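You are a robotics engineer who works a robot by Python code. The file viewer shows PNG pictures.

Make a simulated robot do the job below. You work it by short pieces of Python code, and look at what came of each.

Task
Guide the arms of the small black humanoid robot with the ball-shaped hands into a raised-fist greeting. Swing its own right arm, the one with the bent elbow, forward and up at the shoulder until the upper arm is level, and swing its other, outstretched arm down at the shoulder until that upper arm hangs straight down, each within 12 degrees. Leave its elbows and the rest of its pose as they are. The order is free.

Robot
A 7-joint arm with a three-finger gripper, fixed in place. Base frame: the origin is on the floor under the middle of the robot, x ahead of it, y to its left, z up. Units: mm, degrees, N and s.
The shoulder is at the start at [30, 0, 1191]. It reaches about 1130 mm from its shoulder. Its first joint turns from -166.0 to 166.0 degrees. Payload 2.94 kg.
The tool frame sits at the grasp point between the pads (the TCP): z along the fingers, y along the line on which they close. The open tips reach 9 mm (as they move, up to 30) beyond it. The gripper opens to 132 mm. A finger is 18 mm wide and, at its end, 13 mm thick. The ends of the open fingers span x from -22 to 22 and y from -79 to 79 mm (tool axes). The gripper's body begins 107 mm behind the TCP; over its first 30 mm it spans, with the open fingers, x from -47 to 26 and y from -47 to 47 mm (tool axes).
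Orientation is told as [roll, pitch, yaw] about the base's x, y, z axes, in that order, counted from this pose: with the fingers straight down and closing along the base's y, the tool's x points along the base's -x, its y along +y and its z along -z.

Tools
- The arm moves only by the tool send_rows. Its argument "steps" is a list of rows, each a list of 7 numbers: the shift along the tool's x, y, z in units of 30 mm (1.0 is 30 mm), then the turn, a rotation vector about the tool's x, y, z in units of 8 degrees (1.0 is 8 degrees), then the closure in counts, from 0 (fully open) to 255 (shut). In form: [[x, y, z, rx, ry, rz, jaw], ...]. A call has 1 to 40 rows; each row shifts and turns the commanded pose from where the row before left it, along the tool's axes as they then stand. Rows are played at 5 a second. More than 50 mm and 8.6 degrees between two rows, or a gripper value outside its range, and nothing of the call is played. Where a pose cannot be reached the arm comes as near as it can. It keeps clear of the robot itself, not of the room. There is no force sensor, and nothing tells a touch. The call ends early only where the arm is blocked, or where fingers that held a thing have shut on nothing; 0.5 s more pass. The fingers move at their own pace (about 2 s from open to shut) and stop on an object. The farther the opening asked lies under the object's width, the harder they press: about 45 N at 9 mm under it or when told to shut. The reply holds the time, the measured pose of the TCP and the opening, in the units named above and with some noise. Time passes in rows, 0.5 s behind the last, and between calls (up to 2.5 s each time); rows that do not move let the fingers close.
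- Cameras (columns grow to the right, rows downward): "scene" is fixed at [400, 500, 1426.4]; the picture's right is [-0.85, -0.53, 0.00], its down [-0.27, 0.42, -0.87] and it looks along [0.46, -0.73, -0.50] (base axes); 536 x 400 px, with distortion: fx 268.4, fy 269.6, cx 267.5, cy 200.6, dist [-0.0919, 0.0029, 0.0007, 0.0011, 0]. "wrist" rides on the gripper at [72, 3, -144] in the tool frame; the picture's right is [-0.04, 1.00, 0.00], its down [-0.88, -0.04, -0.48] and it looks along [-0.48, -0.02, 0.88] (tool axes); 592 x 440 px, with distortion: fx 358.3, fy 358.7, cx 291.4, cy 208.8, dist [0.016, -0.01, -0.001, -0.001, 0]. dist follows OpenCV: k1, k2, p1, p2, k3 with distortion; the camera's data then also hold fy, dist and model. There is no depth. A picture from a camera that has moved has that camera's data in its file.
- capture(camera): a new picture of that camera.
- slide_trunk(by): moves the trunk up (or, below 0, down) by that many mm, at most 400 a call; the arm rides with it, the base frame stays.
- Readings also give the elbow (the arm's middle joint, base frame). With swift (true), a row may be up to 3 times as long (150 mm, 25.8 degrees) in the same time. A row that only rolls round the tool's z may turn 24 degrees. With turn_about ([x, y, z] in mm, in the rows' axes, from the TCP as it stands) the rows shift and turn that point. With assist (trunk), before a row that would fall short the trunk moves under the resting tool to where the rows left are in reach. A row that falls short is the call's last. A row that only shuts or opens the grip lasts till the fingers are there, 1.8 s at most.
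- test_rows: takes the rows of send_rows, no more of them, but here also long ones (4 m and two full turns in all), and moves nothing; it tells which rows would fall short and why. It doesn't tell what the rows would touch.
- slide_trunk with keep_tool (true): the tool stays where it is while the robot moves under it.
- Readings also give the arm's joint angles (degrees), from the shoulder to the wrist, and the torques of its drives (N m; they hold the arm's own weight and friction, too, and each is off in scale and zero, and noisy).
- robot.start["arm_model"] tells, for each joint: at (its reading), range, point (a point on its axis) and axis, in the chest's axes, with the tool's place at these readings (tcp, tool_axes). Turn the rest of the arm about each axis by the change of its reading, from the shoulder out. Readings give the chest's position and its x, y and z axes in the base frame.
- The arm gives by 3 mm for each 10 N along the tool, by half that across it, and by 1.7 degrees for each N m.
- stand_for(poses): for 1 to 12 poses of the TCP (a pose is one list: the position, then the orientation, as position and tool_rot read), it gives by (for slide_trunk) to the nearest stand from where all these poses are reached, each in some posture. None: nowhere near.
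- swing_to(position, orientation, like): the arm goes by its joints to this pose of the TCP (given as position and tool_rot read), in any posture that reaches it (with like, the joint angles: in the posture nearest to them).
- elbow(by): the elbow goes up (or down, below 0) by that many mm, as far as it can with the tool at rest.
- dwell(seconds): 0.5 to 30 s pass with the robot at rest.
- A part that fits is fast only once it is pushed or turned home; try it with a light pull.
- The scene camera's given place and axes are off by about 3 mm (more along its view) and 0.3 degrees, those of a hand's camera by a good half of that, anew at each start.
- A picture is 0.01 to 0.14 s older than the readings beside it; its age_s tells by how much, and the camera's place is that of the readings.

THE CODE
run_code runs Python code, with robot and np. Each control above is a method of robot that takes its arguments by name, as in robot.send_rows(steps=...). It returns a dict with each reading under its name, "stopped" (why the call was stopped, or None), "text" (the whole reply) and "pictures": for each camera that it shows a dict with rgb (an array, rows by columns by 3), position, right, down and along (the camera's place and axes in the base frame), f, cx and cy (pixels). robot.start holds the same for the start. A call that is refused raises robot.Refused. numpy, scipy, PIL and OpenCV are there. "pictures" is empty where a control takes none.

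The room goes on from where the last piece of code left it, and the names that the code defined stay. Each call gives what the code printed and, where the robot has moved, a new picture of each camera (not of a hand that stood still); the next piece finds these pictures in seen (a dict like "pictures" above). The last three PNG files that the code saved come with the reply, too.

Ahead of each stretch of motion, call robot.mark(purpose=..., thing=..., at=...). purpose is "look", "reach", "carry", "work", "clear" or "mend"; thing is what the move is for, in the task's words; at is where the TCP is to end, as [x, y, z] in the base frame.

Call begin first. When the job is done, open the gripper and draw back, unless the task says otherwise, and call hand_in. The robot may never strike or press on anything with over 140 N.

Request:
begin()

```text
The code runs in /workdir/runs/start0.
time_s: 0.0
position: [420.5, -237.8, 1126.9]
tool_rot: [0.1, 0.2, 0.0]
finger_gap: 131.9
joint angles: [31.6, -0.2, 16.4, 111.3, 0.1, 52.3, -31.7]
joint torques: [0.9, -20.0, -16.35, -13.82, 0.14, 0.21, -0.19]
elbow: [114.6, -50.4, 1615.6]
trunk travel left (down, up): [-254.0, 286.0]
chest position: [3.2, -1.7, 1190.3]
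chest axes: [[1.0, 0.0004, -0.003], [-0.0004, 1.0, 0.0006], [0.003, -0.0006, 1.0]]
at 0 s; pictures: scene, wrist
```

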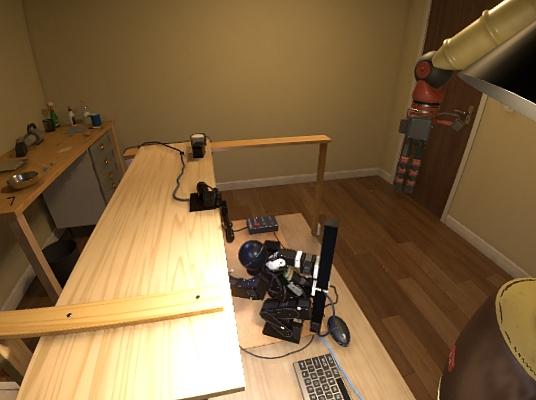

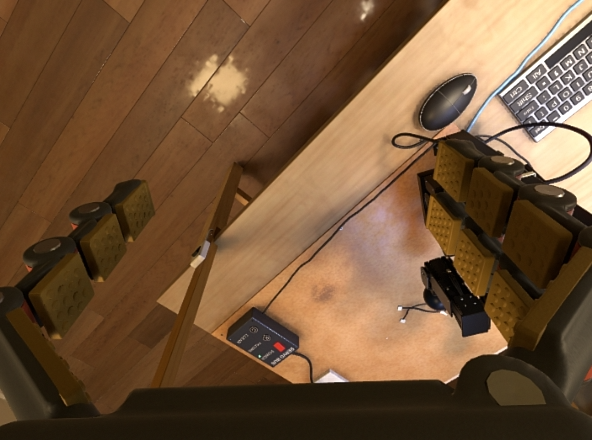

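```python
from PIL import Image
import cv2, json
s=robot.start
print(s.keys())
print(s['arm_model'])
for k,p in s['pictures'].items():
    print(k,{a:b for a,b in p.items() if a!='rgb'})
im=Image.fromarray(s['pictures']['scene']['rgb'])
im.crop((200,190,380,370)).resize((1080,1080),Image.LANCZOS).save('a.png')
im.resize((1608,1200),Image.LANCZOS).save('b.png')
Image.fromarray(s['pictures']['wrist']['rgb']).resize((1480,1100),Image.LANCZOS).save('c.png')
```

```text
dict_keys(['stopped', 'text', 'time_s', 'position', 'tool_rot', 'finger_gap', 'joint angles', 'joint torques', 'elbow', 'trunk travel left (down, up)', 'chest position', 'chest axes', 'pictures', 'arm_model'])
{'at': [31.63, -0.16, 16.44, 111.32, 0.07, 52.31, -31.69], 'range': [[-164.0, 164.0], [-84.0, 118.0], [-26.0, 95.0], [2.0, 147.0], [-164.0, 164.0], [-115.0, 115.0], [-172.0, 172.0]], 'point': [[27.0, 0.6, -176.8], [26.5, 0.7, 1.2], [25.3, 1.2, 224.7], [112.0, -52.5, 428.0], [222.8, -120.7, 380.7], [412.7, -237.4, 210.1], [413.1, -237.5, 140.1]], 'axis': [[0.003, -0.0006, -1.0], [0.5244, 0.8515, 0.0011], [0.5244, 0.8515, 0.0011], [0.5244, 0.8515, 0.0011], [0.6765, -0.4158, -0.6078], [0.525, 0.8511, 0.002], [0.0048, -0.0007, -1.0]], 'slides': [False, False, False, False, False, False, False], 'tcp': [414.0, -237.6, -57.9], 'tool_axes': [[-1.0, -0.0004, -0.0048], [-0.0004, 1.0, -0.0007], [0.0048, -0.0007, -1.0]]}
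scene {'position': array([ 400. ,  500. , 1426.4]), 'right': array([-0.8459, -0.5334,  0.    ]), 'down': array([-0.2654,  0.4209, -0.8674]), 'along': array([ 0.4627, -0.7337, -0.4976]), 'f': 268.4, 'cx': 267.5, 'cy': 200.6, 'fy': 269.6, 'dist': array([-0.0919,  0.0029,  0.0007,  0.0011,  0.    ]), 'model': 'radial', 'age_s': 0.053}
wrist {'position': array([ 349.2, -235.3, 1270.8]), 'right': array([0.0425, 0.9991, 0.    ]), 'down': array([ 0.8795, -0.0374,  0.4743]), 'along': array([ 0.4739, -0.0201, -0.8803]), 'f': 358.3, 'cx': 291.4, 'cy': 208.8, 'fy': 358.7, 'dist': array([ 0.016, -0.01 , -0.001, -0.001,  0.   ]), 'model': 'radial', 'age_s': 0.048}
at 0 s; pictures: a.png, b.png, c.png
```

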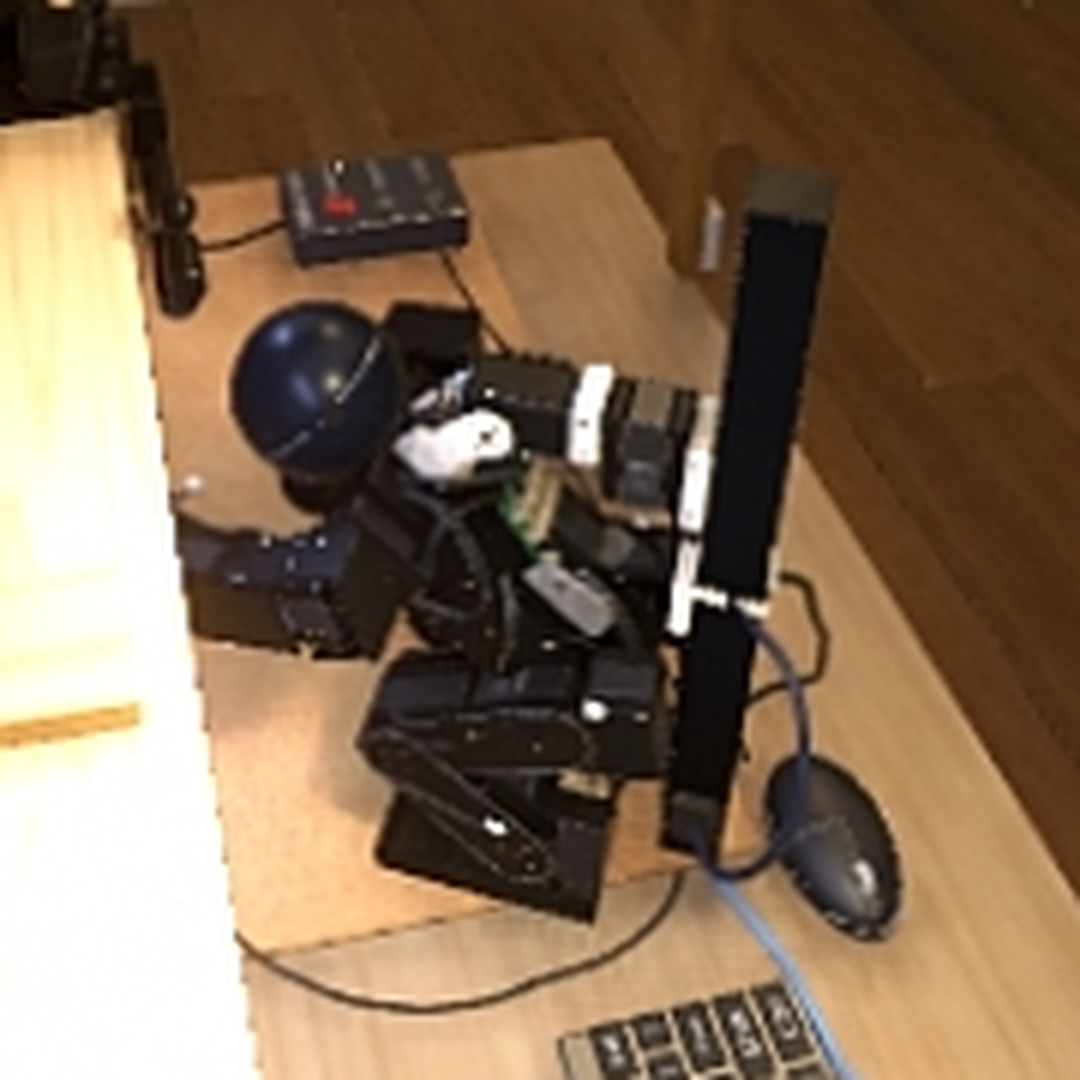

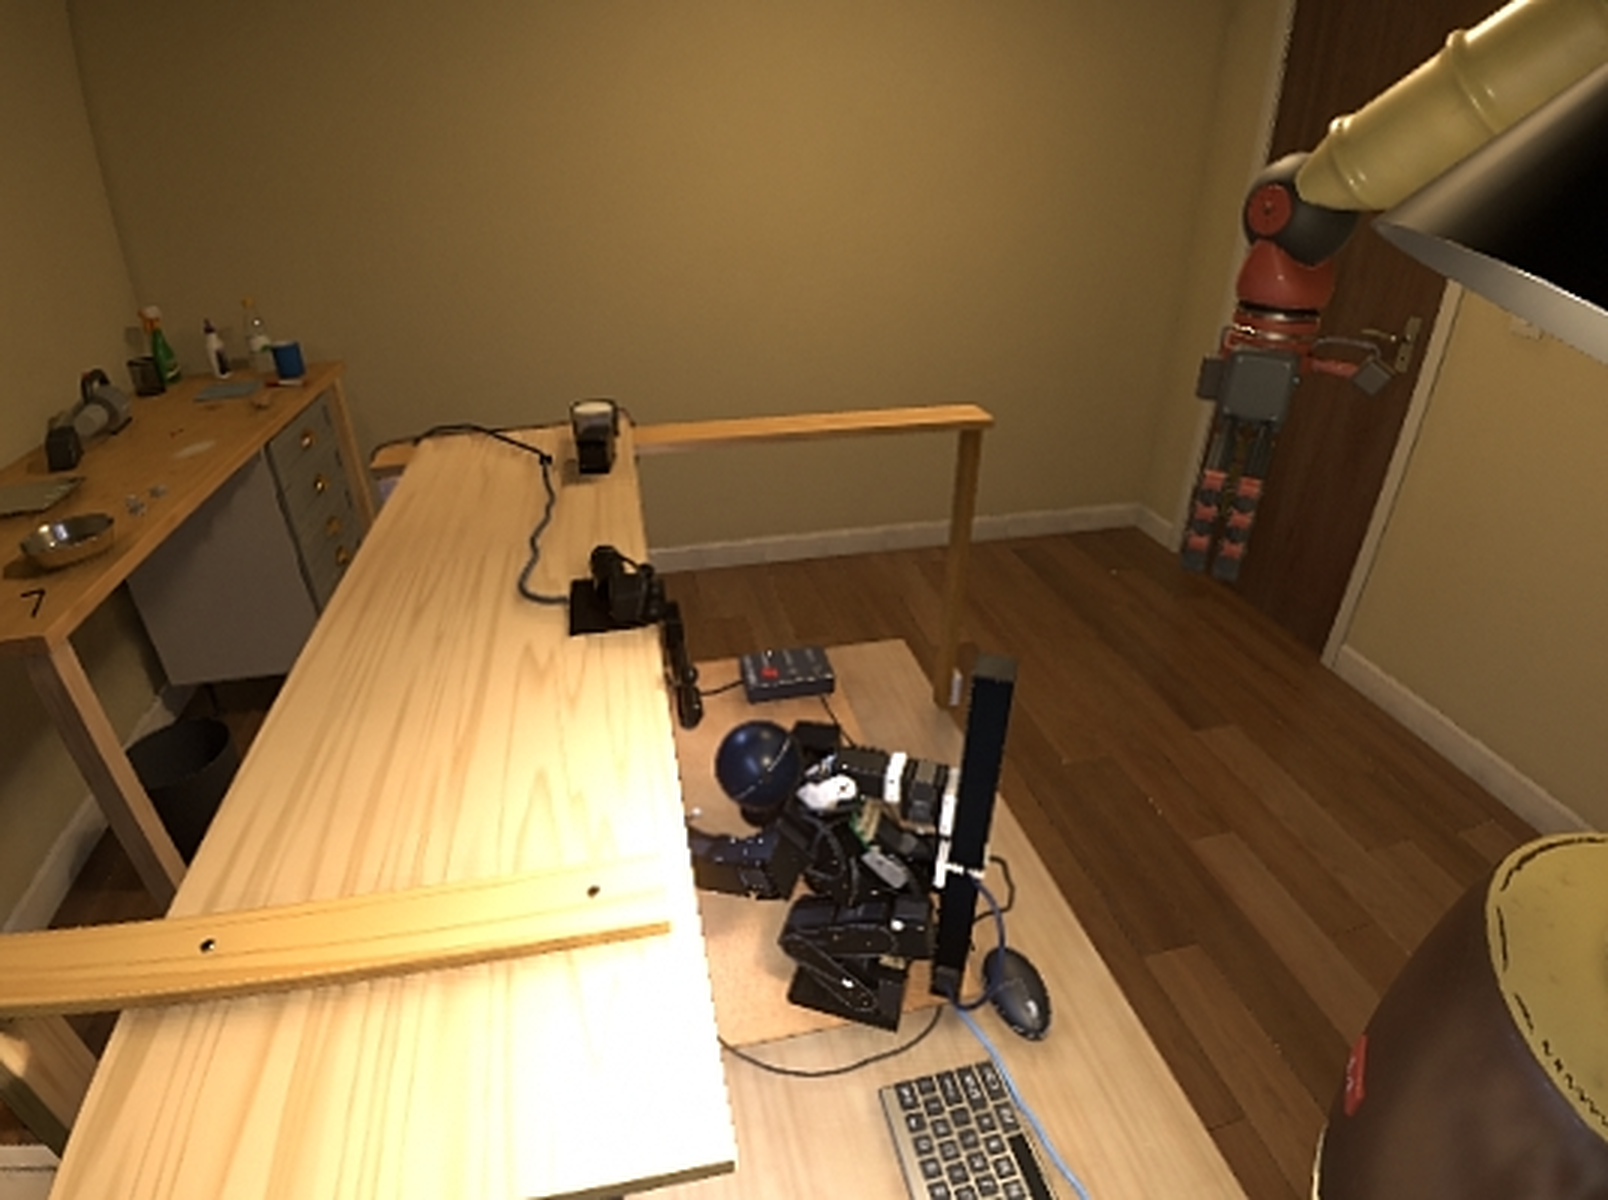

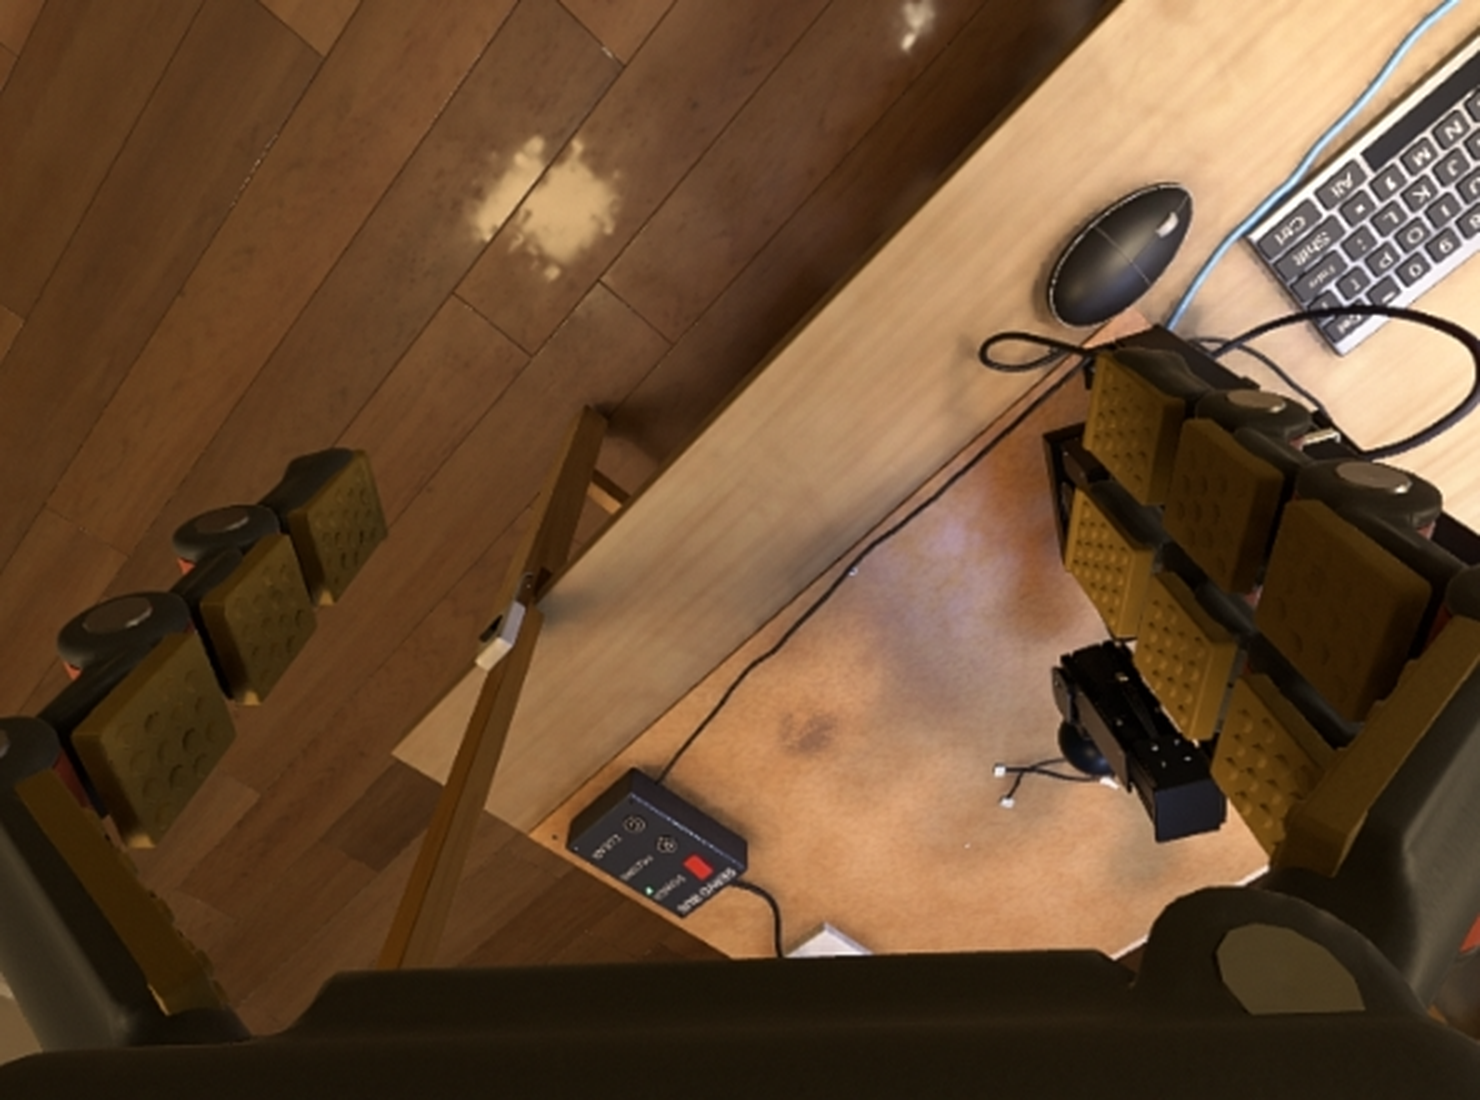

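```python
def K(p): return np.array([[p['f'],0,p['cx']],[0,p.get('fy',p['f']),p['cy']],[0,0,1]])
def Rm(p): return np.array([p['right'],p['down'],p['along']],float)
def ray(p,uv):
    x=cv2.undistortPointsIter(np.array([[uv]],float),K(p),np.array(p['dist'],float),None,None,(cv2.TERM_CRITERIA_COUNT|cv2.TERM_CRITERIA_EPS,100,1e-9))[0,0]
    d=Rm(p).T@np.array([x[0],x[1],1]); return np.array(p['position'],float),d/np.linalg.norm(d)
def proj(p,P):
    P=np.atleast_2d(np.array(P,float)); Q=(P-p['position'])@Rm(p).T
    uv,_=cv2.projectPoints(Q,np.zeros(3),np.zeros(3),K(p),np.array(p['dist'],float)); return uv[:,0]
def tri(*obs):
    A=np.zeros((3,3));b=np.zeros(3);rs=[]
    for p,uv in obs:
        o,d=ray(p,uv);M=np.eye(3)-np.outer(d,d);A+=M;b+=M@o;rs.append((o,M))
    X=np.linalg.solve(A,b)
    return X.round(1),[round(float(np.linalg.norm(M@(X-o))),1) for o,M in rs]
def onz(p,uv,z):
    o,d=ray(p,uv);return (o+d*(z-o[2])/d[2]).round(1)
def avg(cam,n=8):
    ims=[];
    for i in range(n):
        r=robot.capture(camera=cam);p=r['pictures'][cam];ims.append(p['rgb'].astype(float))
    p=dict(p);p['rgb']=np.mean(ims,0);return p
def show(p,box,name,sc=6,g=0.55,grid=10):
    a=np.array(p['rgb'],float);x0,y0,x1,y1=box
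    a=a[y0:y1,x0:x1]; a=cv2.resize(a,None,fx=sc,fy=sc,interpolation=cv2.INTER_CUBIC)
    a=(255*(np.clip(a,0,255)/255)**g).astype(np.uint8).copy()
    if grid:
        for x in range((x0//grid+1)*grid,x1,grid):
            X=int((x-x0+.5)*sc);cv2.line(a,(X,0),(X,8),(0,255,0),1);cv2.putText(a,str(x),(X-12,20),0,0.4,(0,255,0),1)
        for y in range((y0//grid+1)*grid,y1,grid):
            Y=int((y-y0+.5)*sc);cv2.line(a,(0,Y),(8,Y),(0,255,0),1);cv2.putText(a,str(y),(10,Y+4),0,0.4,(0,255,0),1)
    if name: Image.fromarray(a).save(name)
    return a
S0=avg('scene');W0=avg('wrist')
show(S0,(210,205,360,355),'a.png',sc=8,g=0.5)
show(W0,(380,100,592,360),'b.png',sc=5,g=0.5,grid=20)
print('red',tri((S0,(256,224)),(W0,(279,346))))
print('mouse',tri((S0,(339,331)),(W0,(448,101))))
print('desk corner',tri((S0,(301,213)),(W0,(157,301))))
```

```text
red (array([ 953.6, -287.3,  753.6]), [4.2, 4.2])
mouse (array([473.5,  -6.9, 723.4]), [1.5, 1.5])
desk corner (array([ 854.5, -532.8,  713.5]), [2.4, 2.4])
at 0 s; pictures: a.png, b.png
```

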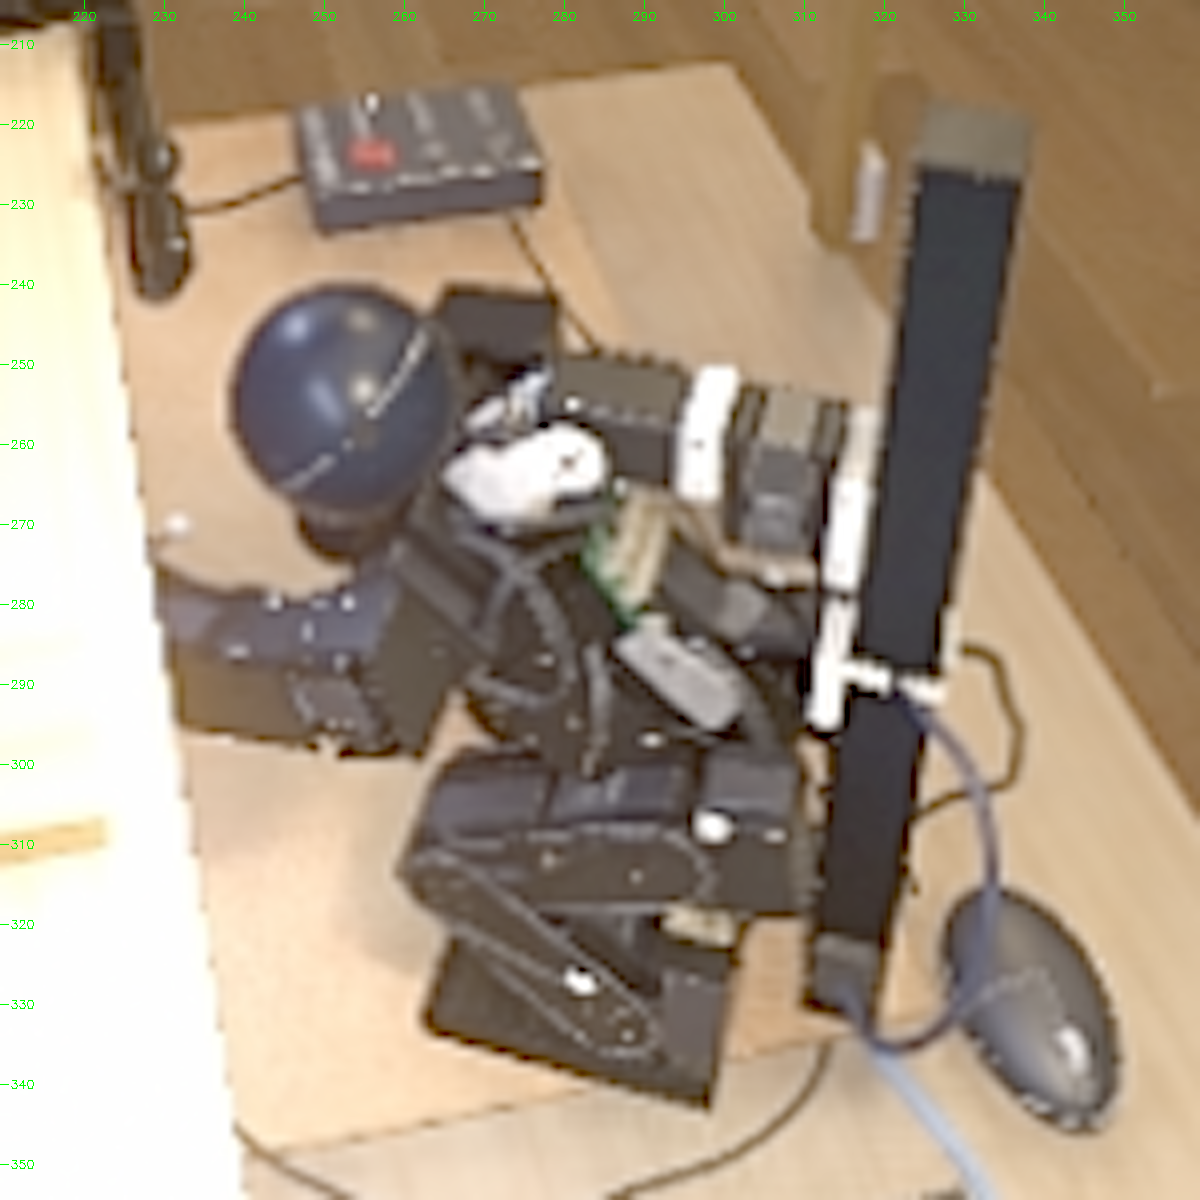

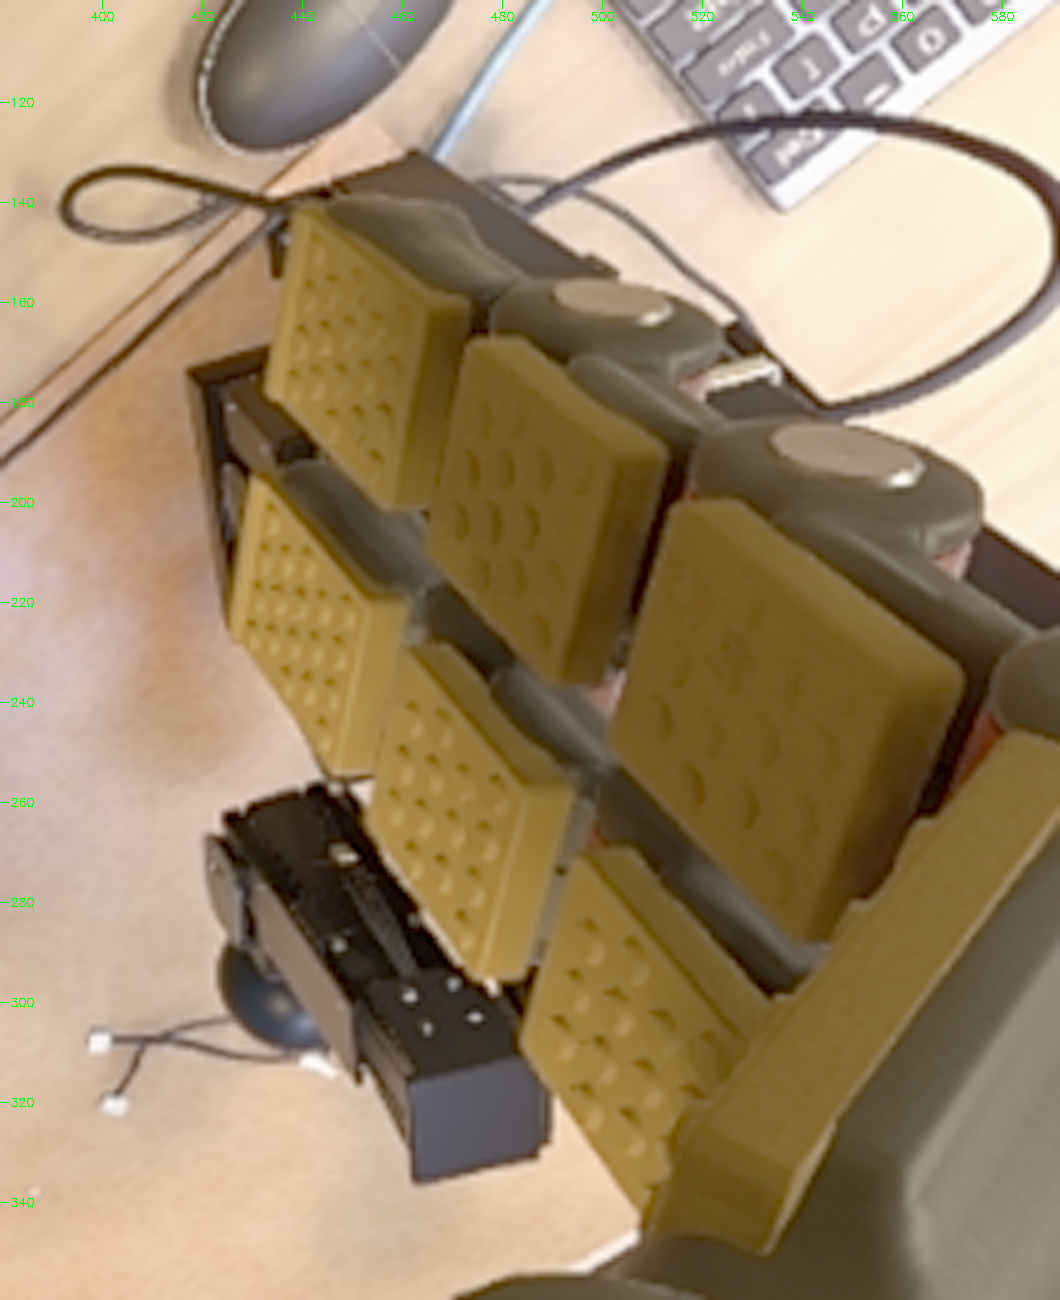

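```python
def vert(p,uv,xy):
    o,d=ray(p,uv); t=np.dot(np.array(xy)-o[:2],d[:2])/np.dot(d[:2],d[:2]); return (o+t*d).round(1)
print('clamp',tri((S0,(318.5,229)),(W0,(200,254))))
b=onz(W0,(214,240),714);print('wood post base',b,onz(S0,(313,234),714))
print('post top',vert(S0,(323,143),b[:2]))
zt=vert(S0,(323,141),b[:2])[2]
for uv in [(331,139),(326,135),(211,142),(212,149),(245,388),(236,340),(222,220),(140,146),(20,395),(222,309),(221,286),(0,312),(0,338)]:
    print(uv,onz(S0,uv,zt),onz(S0,uv,zt+18))
b=onz(S0,(314.5,330),718);print('stand base',b, onz(W0,(463,130),718),onz(W0,(433,142),718))
print('stand top',vert(S0,(331,226),b[:2]))
print('foot',onz(S0,(263,333),718),onz(S0,(298,343),718),onz(W0,(417,174),718),onz(W0,(425,225),718))
print('cork',onz(S0,(238,348),718),onz(S0,(326,333),718),onz(W0,(454,124),718),onz(W0,(212,333),718))
print('ball',tri((S0,(253,269)),(W0,(438,295))))
print('blk',tri((S0,(265,240)),(W0,(462,336))),tri((S0,(279,241)),(W0,(462,316))))
show(S0,(150,120,350,270),'a.png',sc=6,g=0.7)
show(S0,(380,20,536,220),'b.png',sc=5,g=0.6)
```

```text
clamp (array([ 716. , -413.9,  745.7]), [0.3, 0.3])
wood post base [ 708.3 -393.8  714. ] [ 736.4 -408.5  714. ]
post top [ 725.9 -387.3 1131.7]
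(331, 139) [ 711.2 -426.2 1139. ] [ 691.7 -368.2 1157. ]
(326, 135) [ 745.5 -464.6 1139. ] [ 723.8 -404.2 1157. ]
(211, 142) [1055.5 -166.7 1139. ] [1014.5 -124.9 1157. ]
(212, 149) [1000.9 -112.5 1139. ] [ 963.3  -74.2 1157. ]
(245, 388) [ 487.5  403.6 1139. ] [ 482.   409.6 1157. ]
(236, 340) [ 527.2  366.3 1139. ] [ 519.2  374.7 1157. ]
(222, 220) [ 701.4  185.7 1139. ] [ 682.5  205.4 1157. ]
(140, 146) [1244.7   -8.6 1139. ] [1191.8   23.2 1157. ]
(20, 395) [ 670.1  552.9 1139. ] [ 653.2  549.5 1157. ]
(222, 309) [ 568.6  341.8 1139. ] [ 558.1  351.7 1157. ]
(221, 286) [ 594.9  312.8 1139. ] [ 582.7  324.6 1157. ]
(0, 312) [ 814.6  527.3 1139. ] [ 788.6  525.6 1157. ]
(0, 338) [ 767.2  542.  1139. ] [ 744.2  539.4 1157. ]
stand base [538.6  22.8 718. ] [518.8  26.1 718. ] [536.1 -17.8 718. ]
stand top [ 537.6   22.5 1089.1]
foot [661.3 110.5 718. ] [561.1  84.9 718. ] [590.1 -36.3 718. ] [690.   -9.7 718. ]
cork [694.1 186.7 718. ] [505.9  14.6 718. ] [508.6  10.5 718. ] [ 942.3 -431.1  718. ]
ball (array([773.3,  -8.1, 812.3]), [2.9, 2.9])
blk (array([737.4, -24.6, 932.2]), [3.6, 3.6]) (array([695.5, -34.9, 938.6]), [4.3, 4.3])
at 0 s; pictures: a.png, b.png
```

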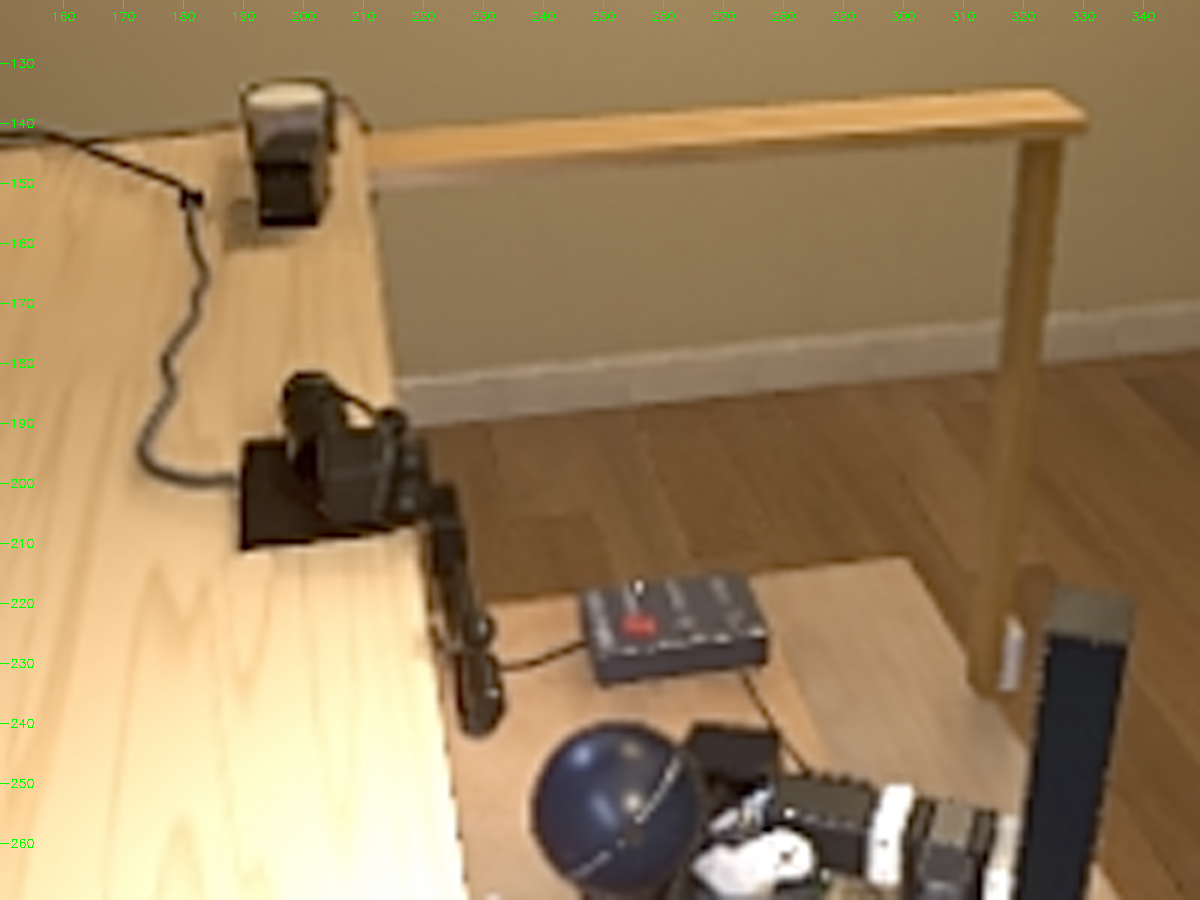

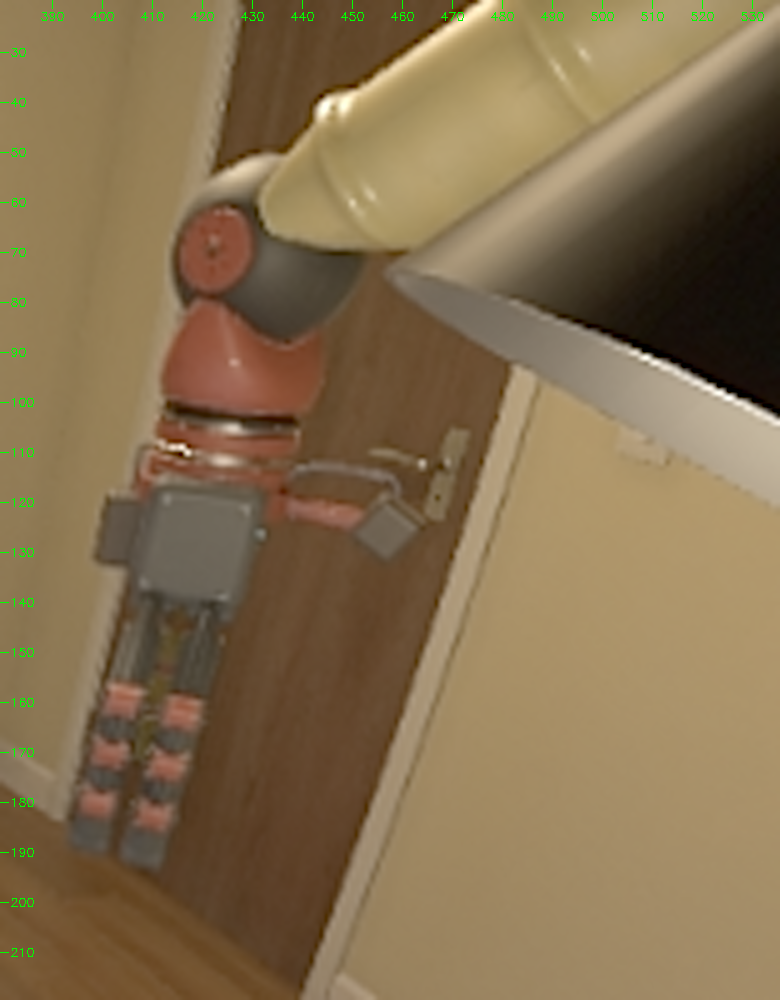

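```python
from scipy.spatial.transform import Rotation as Ro, Slerp
R0=np.diag([-1.,1,-1])
def Rof(rpy): return Ro.from_euler('xyz',rpy,degrees=True).as_matrix()@R0
def rpy(R): return Ro.from_matrix(R@R0).as_euler('xyz',degrees=True)
def unit(v): v=np.array(v,float);return v/np.linalg.norm(v)
def dirv(az,el): a,e=np.radians([az,el]);return np.array([np.cos(a)*np.cos(e),np.sin(a)*np.cos(e),np.sin(e)])
def frame(z,xh):
    z=unit(z);x=unit(np.array(xh)-np.dot(xh,z)*z);return np.c_[x,np.cross(z,x),z]
def rot(ax,deg): return Ro.from_rotvec(unit(ax)*np.radians(deg)).as_matrix()
AM=s['arm_model']
def fk(q,chest=None,axes=None):
    chest=np.array(s['chest position'] if chest is None else chest,float);A=np.array(s['chest axes'] if axes is None else axes).T
    R=np.eye(3);t=np.zeros(3);pts=[]
    for i in range(7):
        p=np.array(AM['point'][i]);pts.append(R@p+t)
        Ri=rot(AM['axis'][i],q[i]-AM['at'][i]);t=t+R@(p-Ri@p);R=R@Ri
    pts.append(R@np.array(AM['tcp'])+t)
    return np.array(pts)@A.T+chest, A@R@np.array(AM['tool_axes']).T
print(fk(s['joint angles'])[0].round())
def interp(a,b,step=25,ang=6,ease=True):
    (p0,Ra),(p1,Rb)=a,b;p0=np.array(p0,float);p1=np.array(p1,float)
    rv=Ro.from_matrix(Ra.T@Rb).as_rotvec()
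    n=int(np.ceil(max(np.linalg.norm(p1-p0)/step,np.degrees(np.linalg.norm(rv))/ang,1)))
    return [(p0+(p1-p0)*k/n,Ra@Ro.from_rotvec(rv*k/n).as_matrix()) for k in range(1,n+1)]
def torows(a,poses,jaw):
    rows=[];p,R=a
    for i,(p1,R1) in enumerate(poses):
        j=jaw[i] if hasattr(jaw,'__len__') else jaw
        rows.append([float(v) for v in np.r_[R.T@(p1-p)/30,np.degrees(Ro.from_matrix(R.T@R1).as_rotvec())/8,j]]);p,R=p1,R1
    return rows
def pose(r): return (np.array(r['position'],float),Rof(r['tool_rot']))
def camof(P):
    p,R=P;Rs=Rof(s['tool_rot']);c=dict(W0);c['position']=p+R@np.array([72,3,-144.])
    for k in('right','down','along'): c[k]=R@Rs.T@s['pictures']['wrist'][k]
    return c
cur=pose(s)
P1=(np.array([610,-190,1040.]),frame(dirv(66,-14),[0,0,1]))
print(camof(P1)['position'],proj(camof(P1),[[715,-25,920],[680,130,930],[850,180,930],[773,-8,812],[530,15,1090]]))
path=interp(cur,P1,ang=8);rows=torows(cur,path,0);print(len(rows))
print(robot.test_rows(steps=rows))
```

```text
[[ 3.000e+01 -1.000e+00  1.013e+03]
 [ 3.000e+01 -1.000e+00  1.191e+03]
 [ 2.900e+01 -1.000e+00  1.415e+03]
 [ 1.160e+02 -5.400e+01  1.618e+03]
 [ 2.270e+02 -1.220e+02  1.571e+03]
 [ 4.170e+02 -2.390e+02  1.400e+03]
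 [ 4.170e+02 -2.390e+02  1.330e+03]
 [ 4.180e+02 -2.390e+02  1.132e+03]]
[ 562.99503334 -302.95066369 1144.69804526] [[ 3.21625752e+02  1.63149176e+02]
 [ 2.42717456e+02  1.03299080e+02]
 [ 3.36525346e+02  6.52456438e+01]
 [ 3.52428641e+02  2.10691263e+02]
 [ 5.54772509e+01 -1.76186814e-01]]
17
{'stopped': None, 'text': 'every row is in reach', 'every row is in reach': '', 'pictures': {}}
at 0 s; pictures: scene, wrist
```

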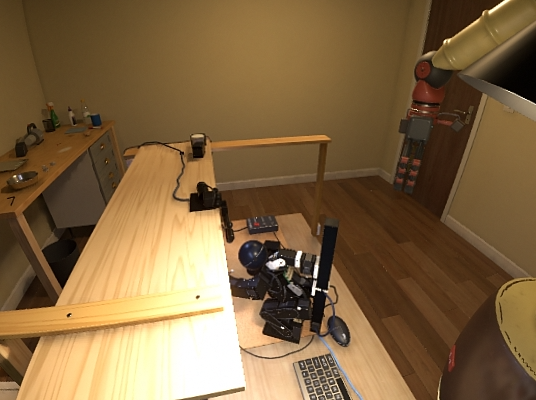

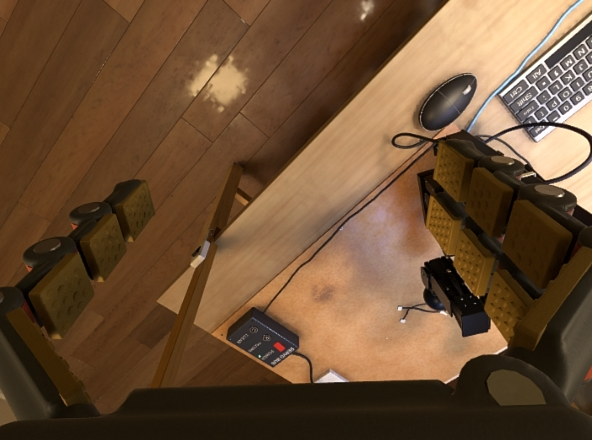

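```python
P1=(np.array([620,-185,1020.]),frame(dirv(70,-14),[0,0,1]))
path=interp(cur,P1,ang=7);rows=torows(cur,path,0)
robot.mark(purpose='reach',thing="the humanoid robot's right arm",at=P1[0].tolist())
r=robot.send_rows(steps=rows);print(r['text']);cur=P1
print(rpy(P1[1]))
W1=avg('wrist');S1=avg('scene')
show(W1,(130,20,450,300),'a.png',sc=4,g=0.5,grid=20)
```

```text
time_s: 5.0
position: [618.2, -185.6, 1023.1]
tool_rot: [0.4, 75.9, -109.5]
finger_gap: 131.9
joint angles: [40.8, 47.1, 16.2, 81.6, 65.1, 90.0, 32.1]
joint torques: [1.15, -36.61, -19.84, -10.75, 1.26, 2.05, -0.23]
elbow: [317.2, -250.4, 1404.5]
joints allow a turn about the tool's z of: [140.0, -210.0]
trunk travel left (down, up): [-254.0, 286.0]
chest position: [5.6, -1.8, 1189.8]
chest axes: [[1.0, 0.0, -0.0048], [0.0, 1.0, 0.0023], [0.0048, -0.0023, 1.0]]
[   0.   76. -110.]
at 5 s; pictures: scene, wrist, a.png
```

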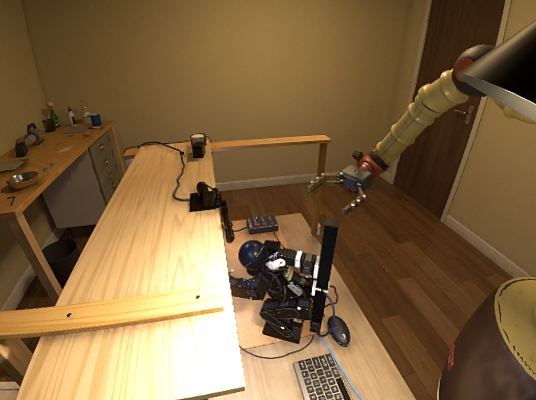

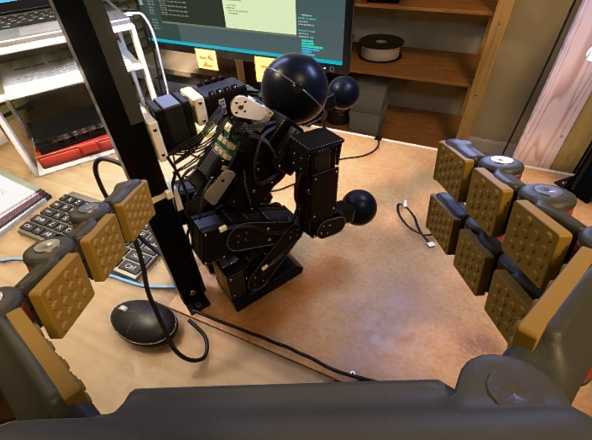

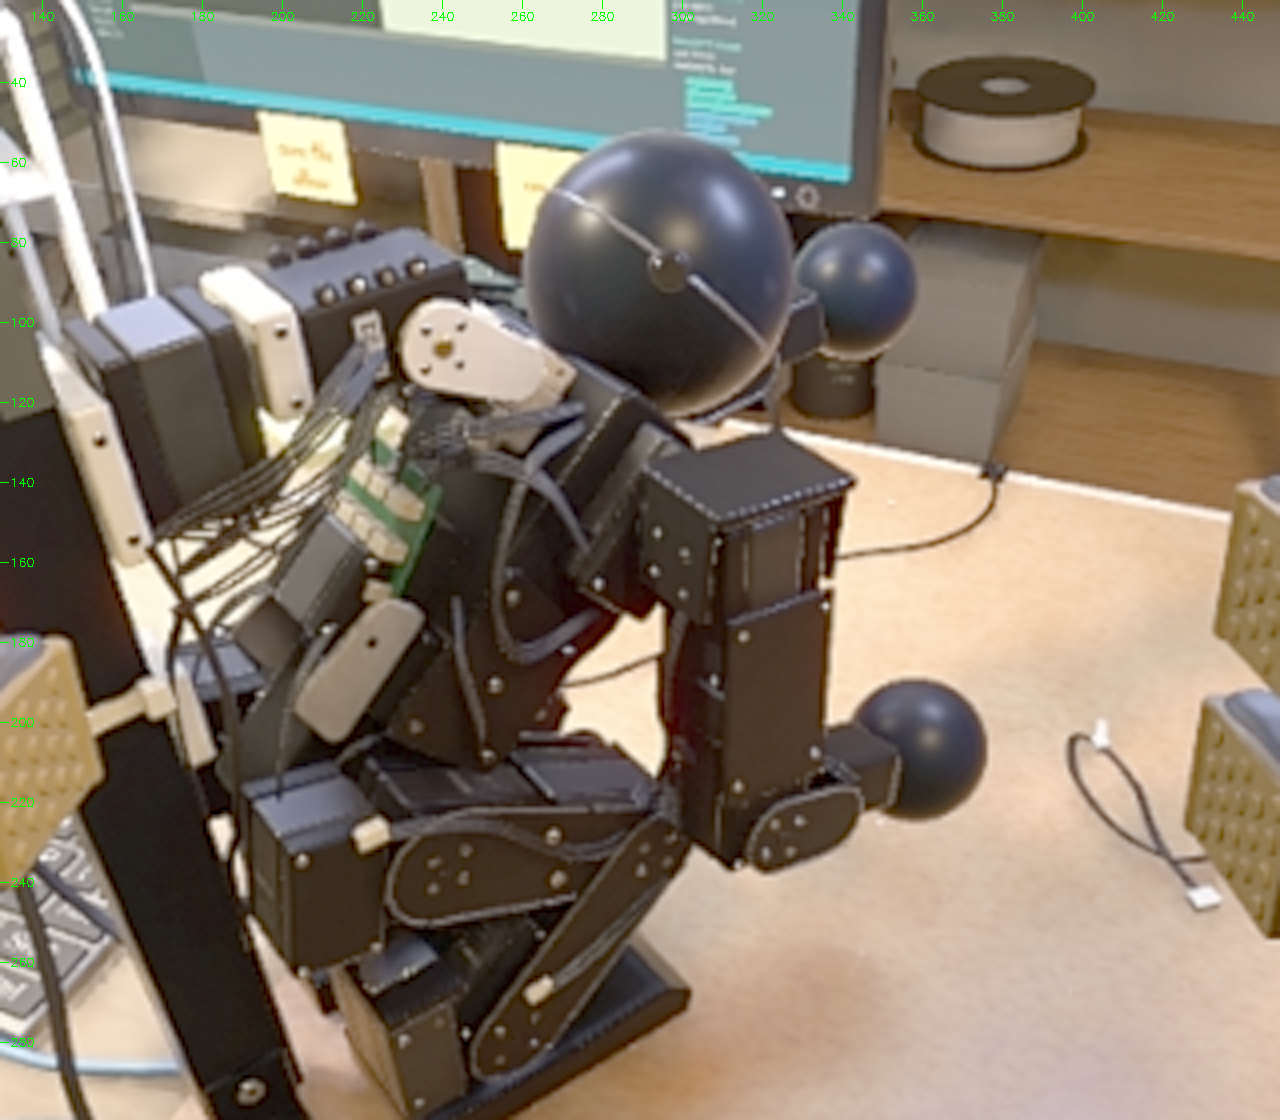

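```python
show(W1,(270,115,390,250),'a.png',sc=9,g=0.42)
show(W0,(405,245,510,350),'b.png',sc=10,g=0.42)
show(S1,(222,232,302,312),'c.png',sc=14,g=0.42)
print({k:v for k,v in W1.items() if k!='rgb'})
```

```text
{'position': array([ 579.6, -299.8, 1128.6]), 'right': array([ 0.9366, -0.3483, -0.0409]), 'down': array([-0.2632, -0.6212, -0.7381]), 'along': array([ 0.2316,  0.702 , -0.6734]), 'f': 358.3, 'cx': 291.4, 'cy': 208.8, 'fy': 358.7, 'dist': array([ 0.016, -0.01 , -0.001, -0.001,  0.   ]), 'model': 'radial', 'age_s': 0.037}
at 5 s; pictures: a.png, b.png, c.png
```

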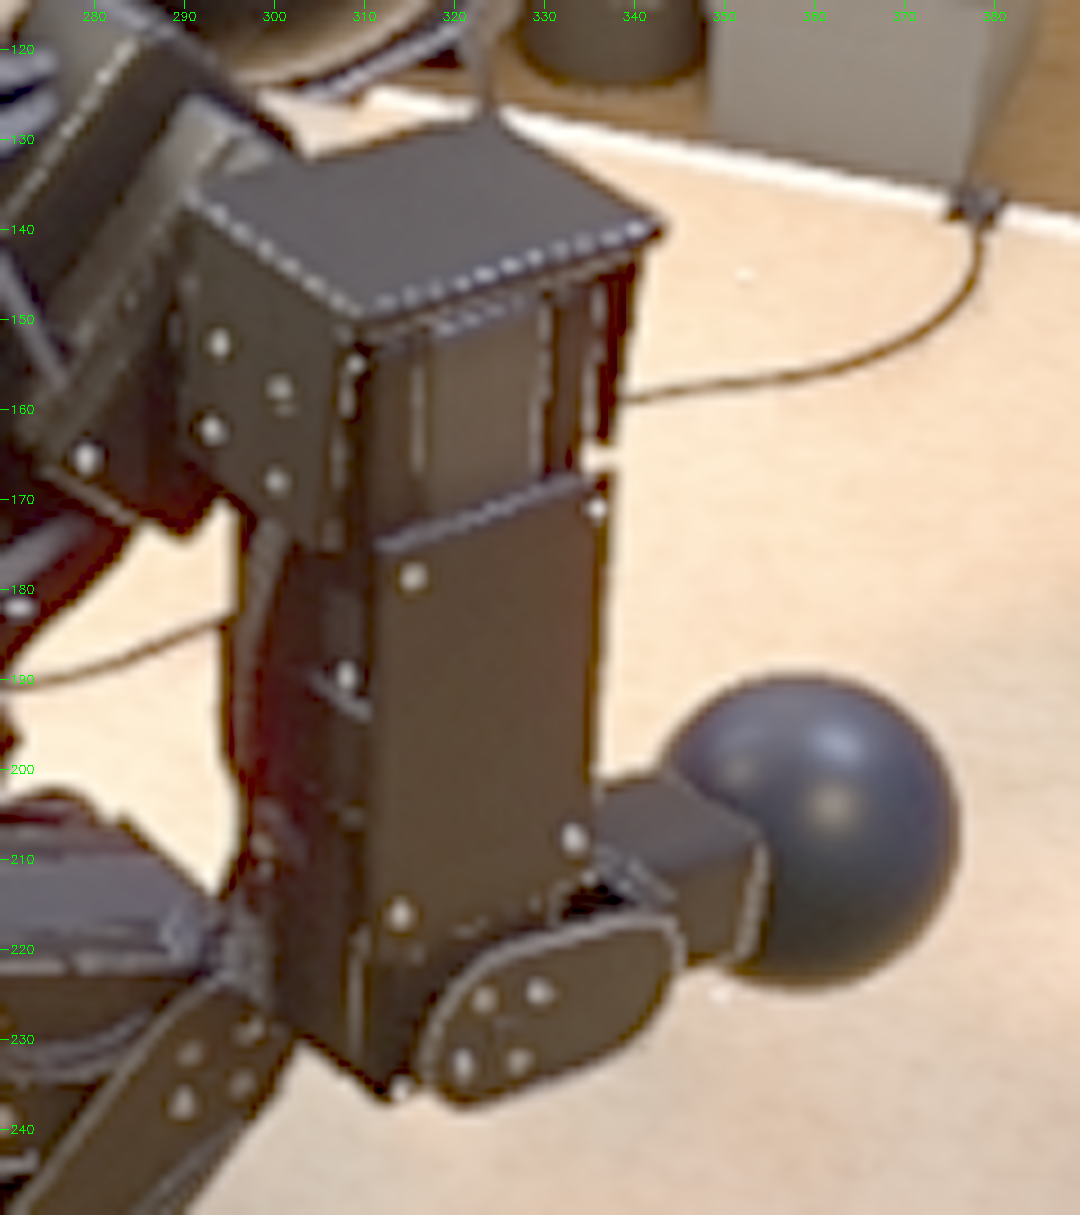

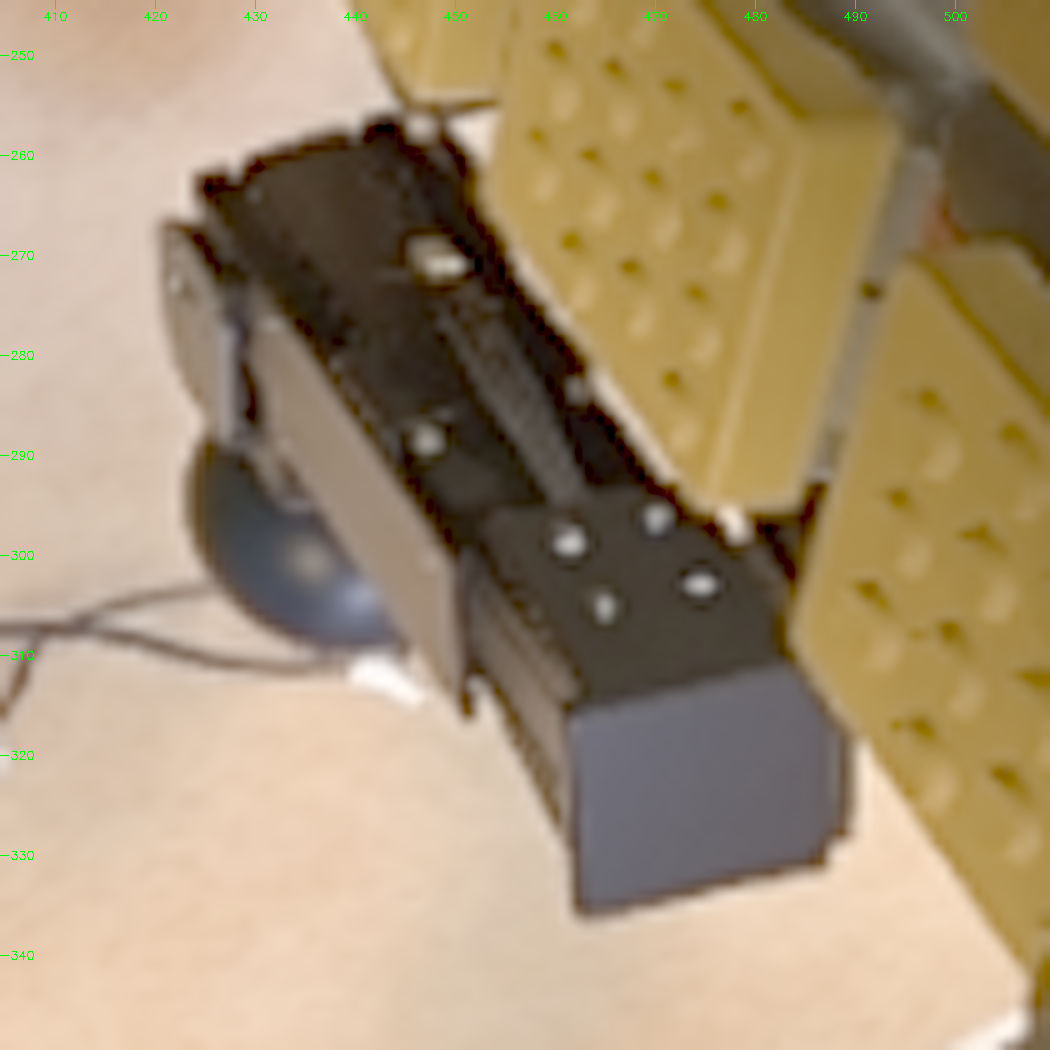

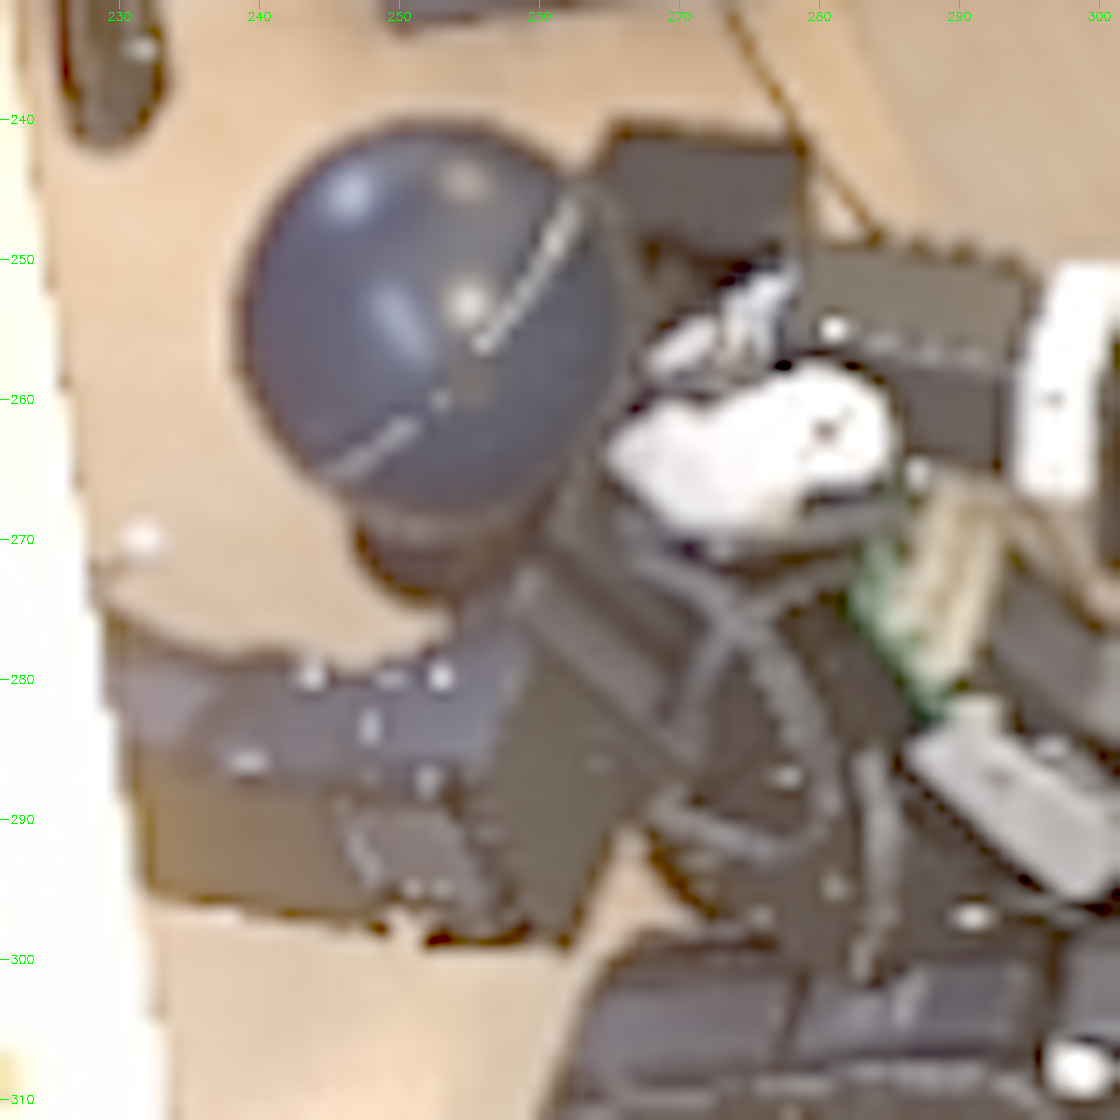

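```python
F={
'top back outer':[(W0,(461.5,315.7)),(W1,(309.3,149.8))],
'top front outer':[(W0,(462.3,336.2)),(W1,(343.3,139.7))],
'top back inner':[(W0,(483.5,310.8)),(W1,(290,136))],
'top front inner':[(W0,(487,331)),(W1,(323.5,127.3))],
'scr in up':[(W0,(474.4,302.9)),(W1,(293.9,152.7))],
'scr out up':[(W0,(464.9,305.2)),(W1,(300.6,157.7))],
'scr in lo':[(W0,(470.2,296.3)),(W1,(293,162.2))],
'scr out lo':[(W0,(461.4,298.7)),(W1,(300.3,168.1))],
'scr mid':[(W0,(447.2,288.5)),(W1,(308,189.6))],
'bot back outer':[(W0,(424,262.5)),(W1,(312.5,237))],
'ball':[(W0,(436.7,295)),(W1,(358.8,207))],
'head':[(S1,(252.2,254.2)),(W1,(294,88))],
'mouse':[(W0,(448,101)),(W1,(143,322))],
'mouse2':[(S1,(339,331)),(W1,(143,322))],
'tbo S':[(S1,(279.2,241.3)),(W1,(309.3,149.8))],
'tfo S':[(S1,(264.8,240)),(W1,(343.3,139.7))],
'foot':[(W0,(417,174)),(W1,(237,311))],
'conn':[(W0,(402.4,320.2)),(W1,(430,244))],
'conn2':[(W0,(443,312.5)),(W1,(405,203))],
'conn2s':[(S1,(231.7,270)),(W1,(405,203))],
}
X={}
for k,v in F.items():
    X[k],e=tri(*v);print(k,X[k],e)
print(W0['position'],W0['along'],W0['right'])
show(W1,(290,60,370,140),'a.png',sc=12,g=0.45)
show(W1,(0,0,592,440),'b.png',sc=2,g=0.6,grid=50)
```

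```text
top back outer [686.  -38.3 943.1] [1.3, 1.3]
top front outer [726.3 -28.5 938.7] [0.8, 0.8]
top back inner [675.3 -15.4 947.3] [1.7, 1.7]
top front inner [718.6   1.8 938.4] [0.9, 0.9]
scr in up [677.7 -18.4 930.2] [1.2, 1.2]
scr out up [680.3 -30.1 931. ] [1.1, 1.1]
scr in lo [675.9 -19.6 920.1] [1.2, 1.2]
scr out lo [680.  -29.8 919.1] [0.7, 0.7]
scr mid [684.4 -37.5 895.1] [1.5, 1.5]
bot back outer [684.3 -49.6 836.4] [1.6, 1.6]
ball [761.2 -14.8 824.2] [2.2, 2.2]
head [715.6  69.4 957.7] [3.8, 3.8]
mouse [471.9  -7.2 726.9] [1.2, 1.2]
mouse2 [473.5  -5.4 726.5] [1.3, 1.3]
tbo S [692.5 -31.9 942. ] [3.9, 3.9]
tfo S [734.3 -20.5 936.3] [4.1, 4.1]
foot [585.5 -39.7 731.3] [1.6, 1.6]
conn [855.  -53.6 771.9] [9.3, 9.3]
conn2 [885.1  45.9 739. ] [1.8, 1.8]
conn2s [852.    8.  783.4] [0.2, 0.2]
[ 349.2 -235.3 1270.8] [ 0.4739 -0.0201 -0.8803] [0.0425 0.9991 0.    ]
at 5 s; pictures: a.png, b.png
```

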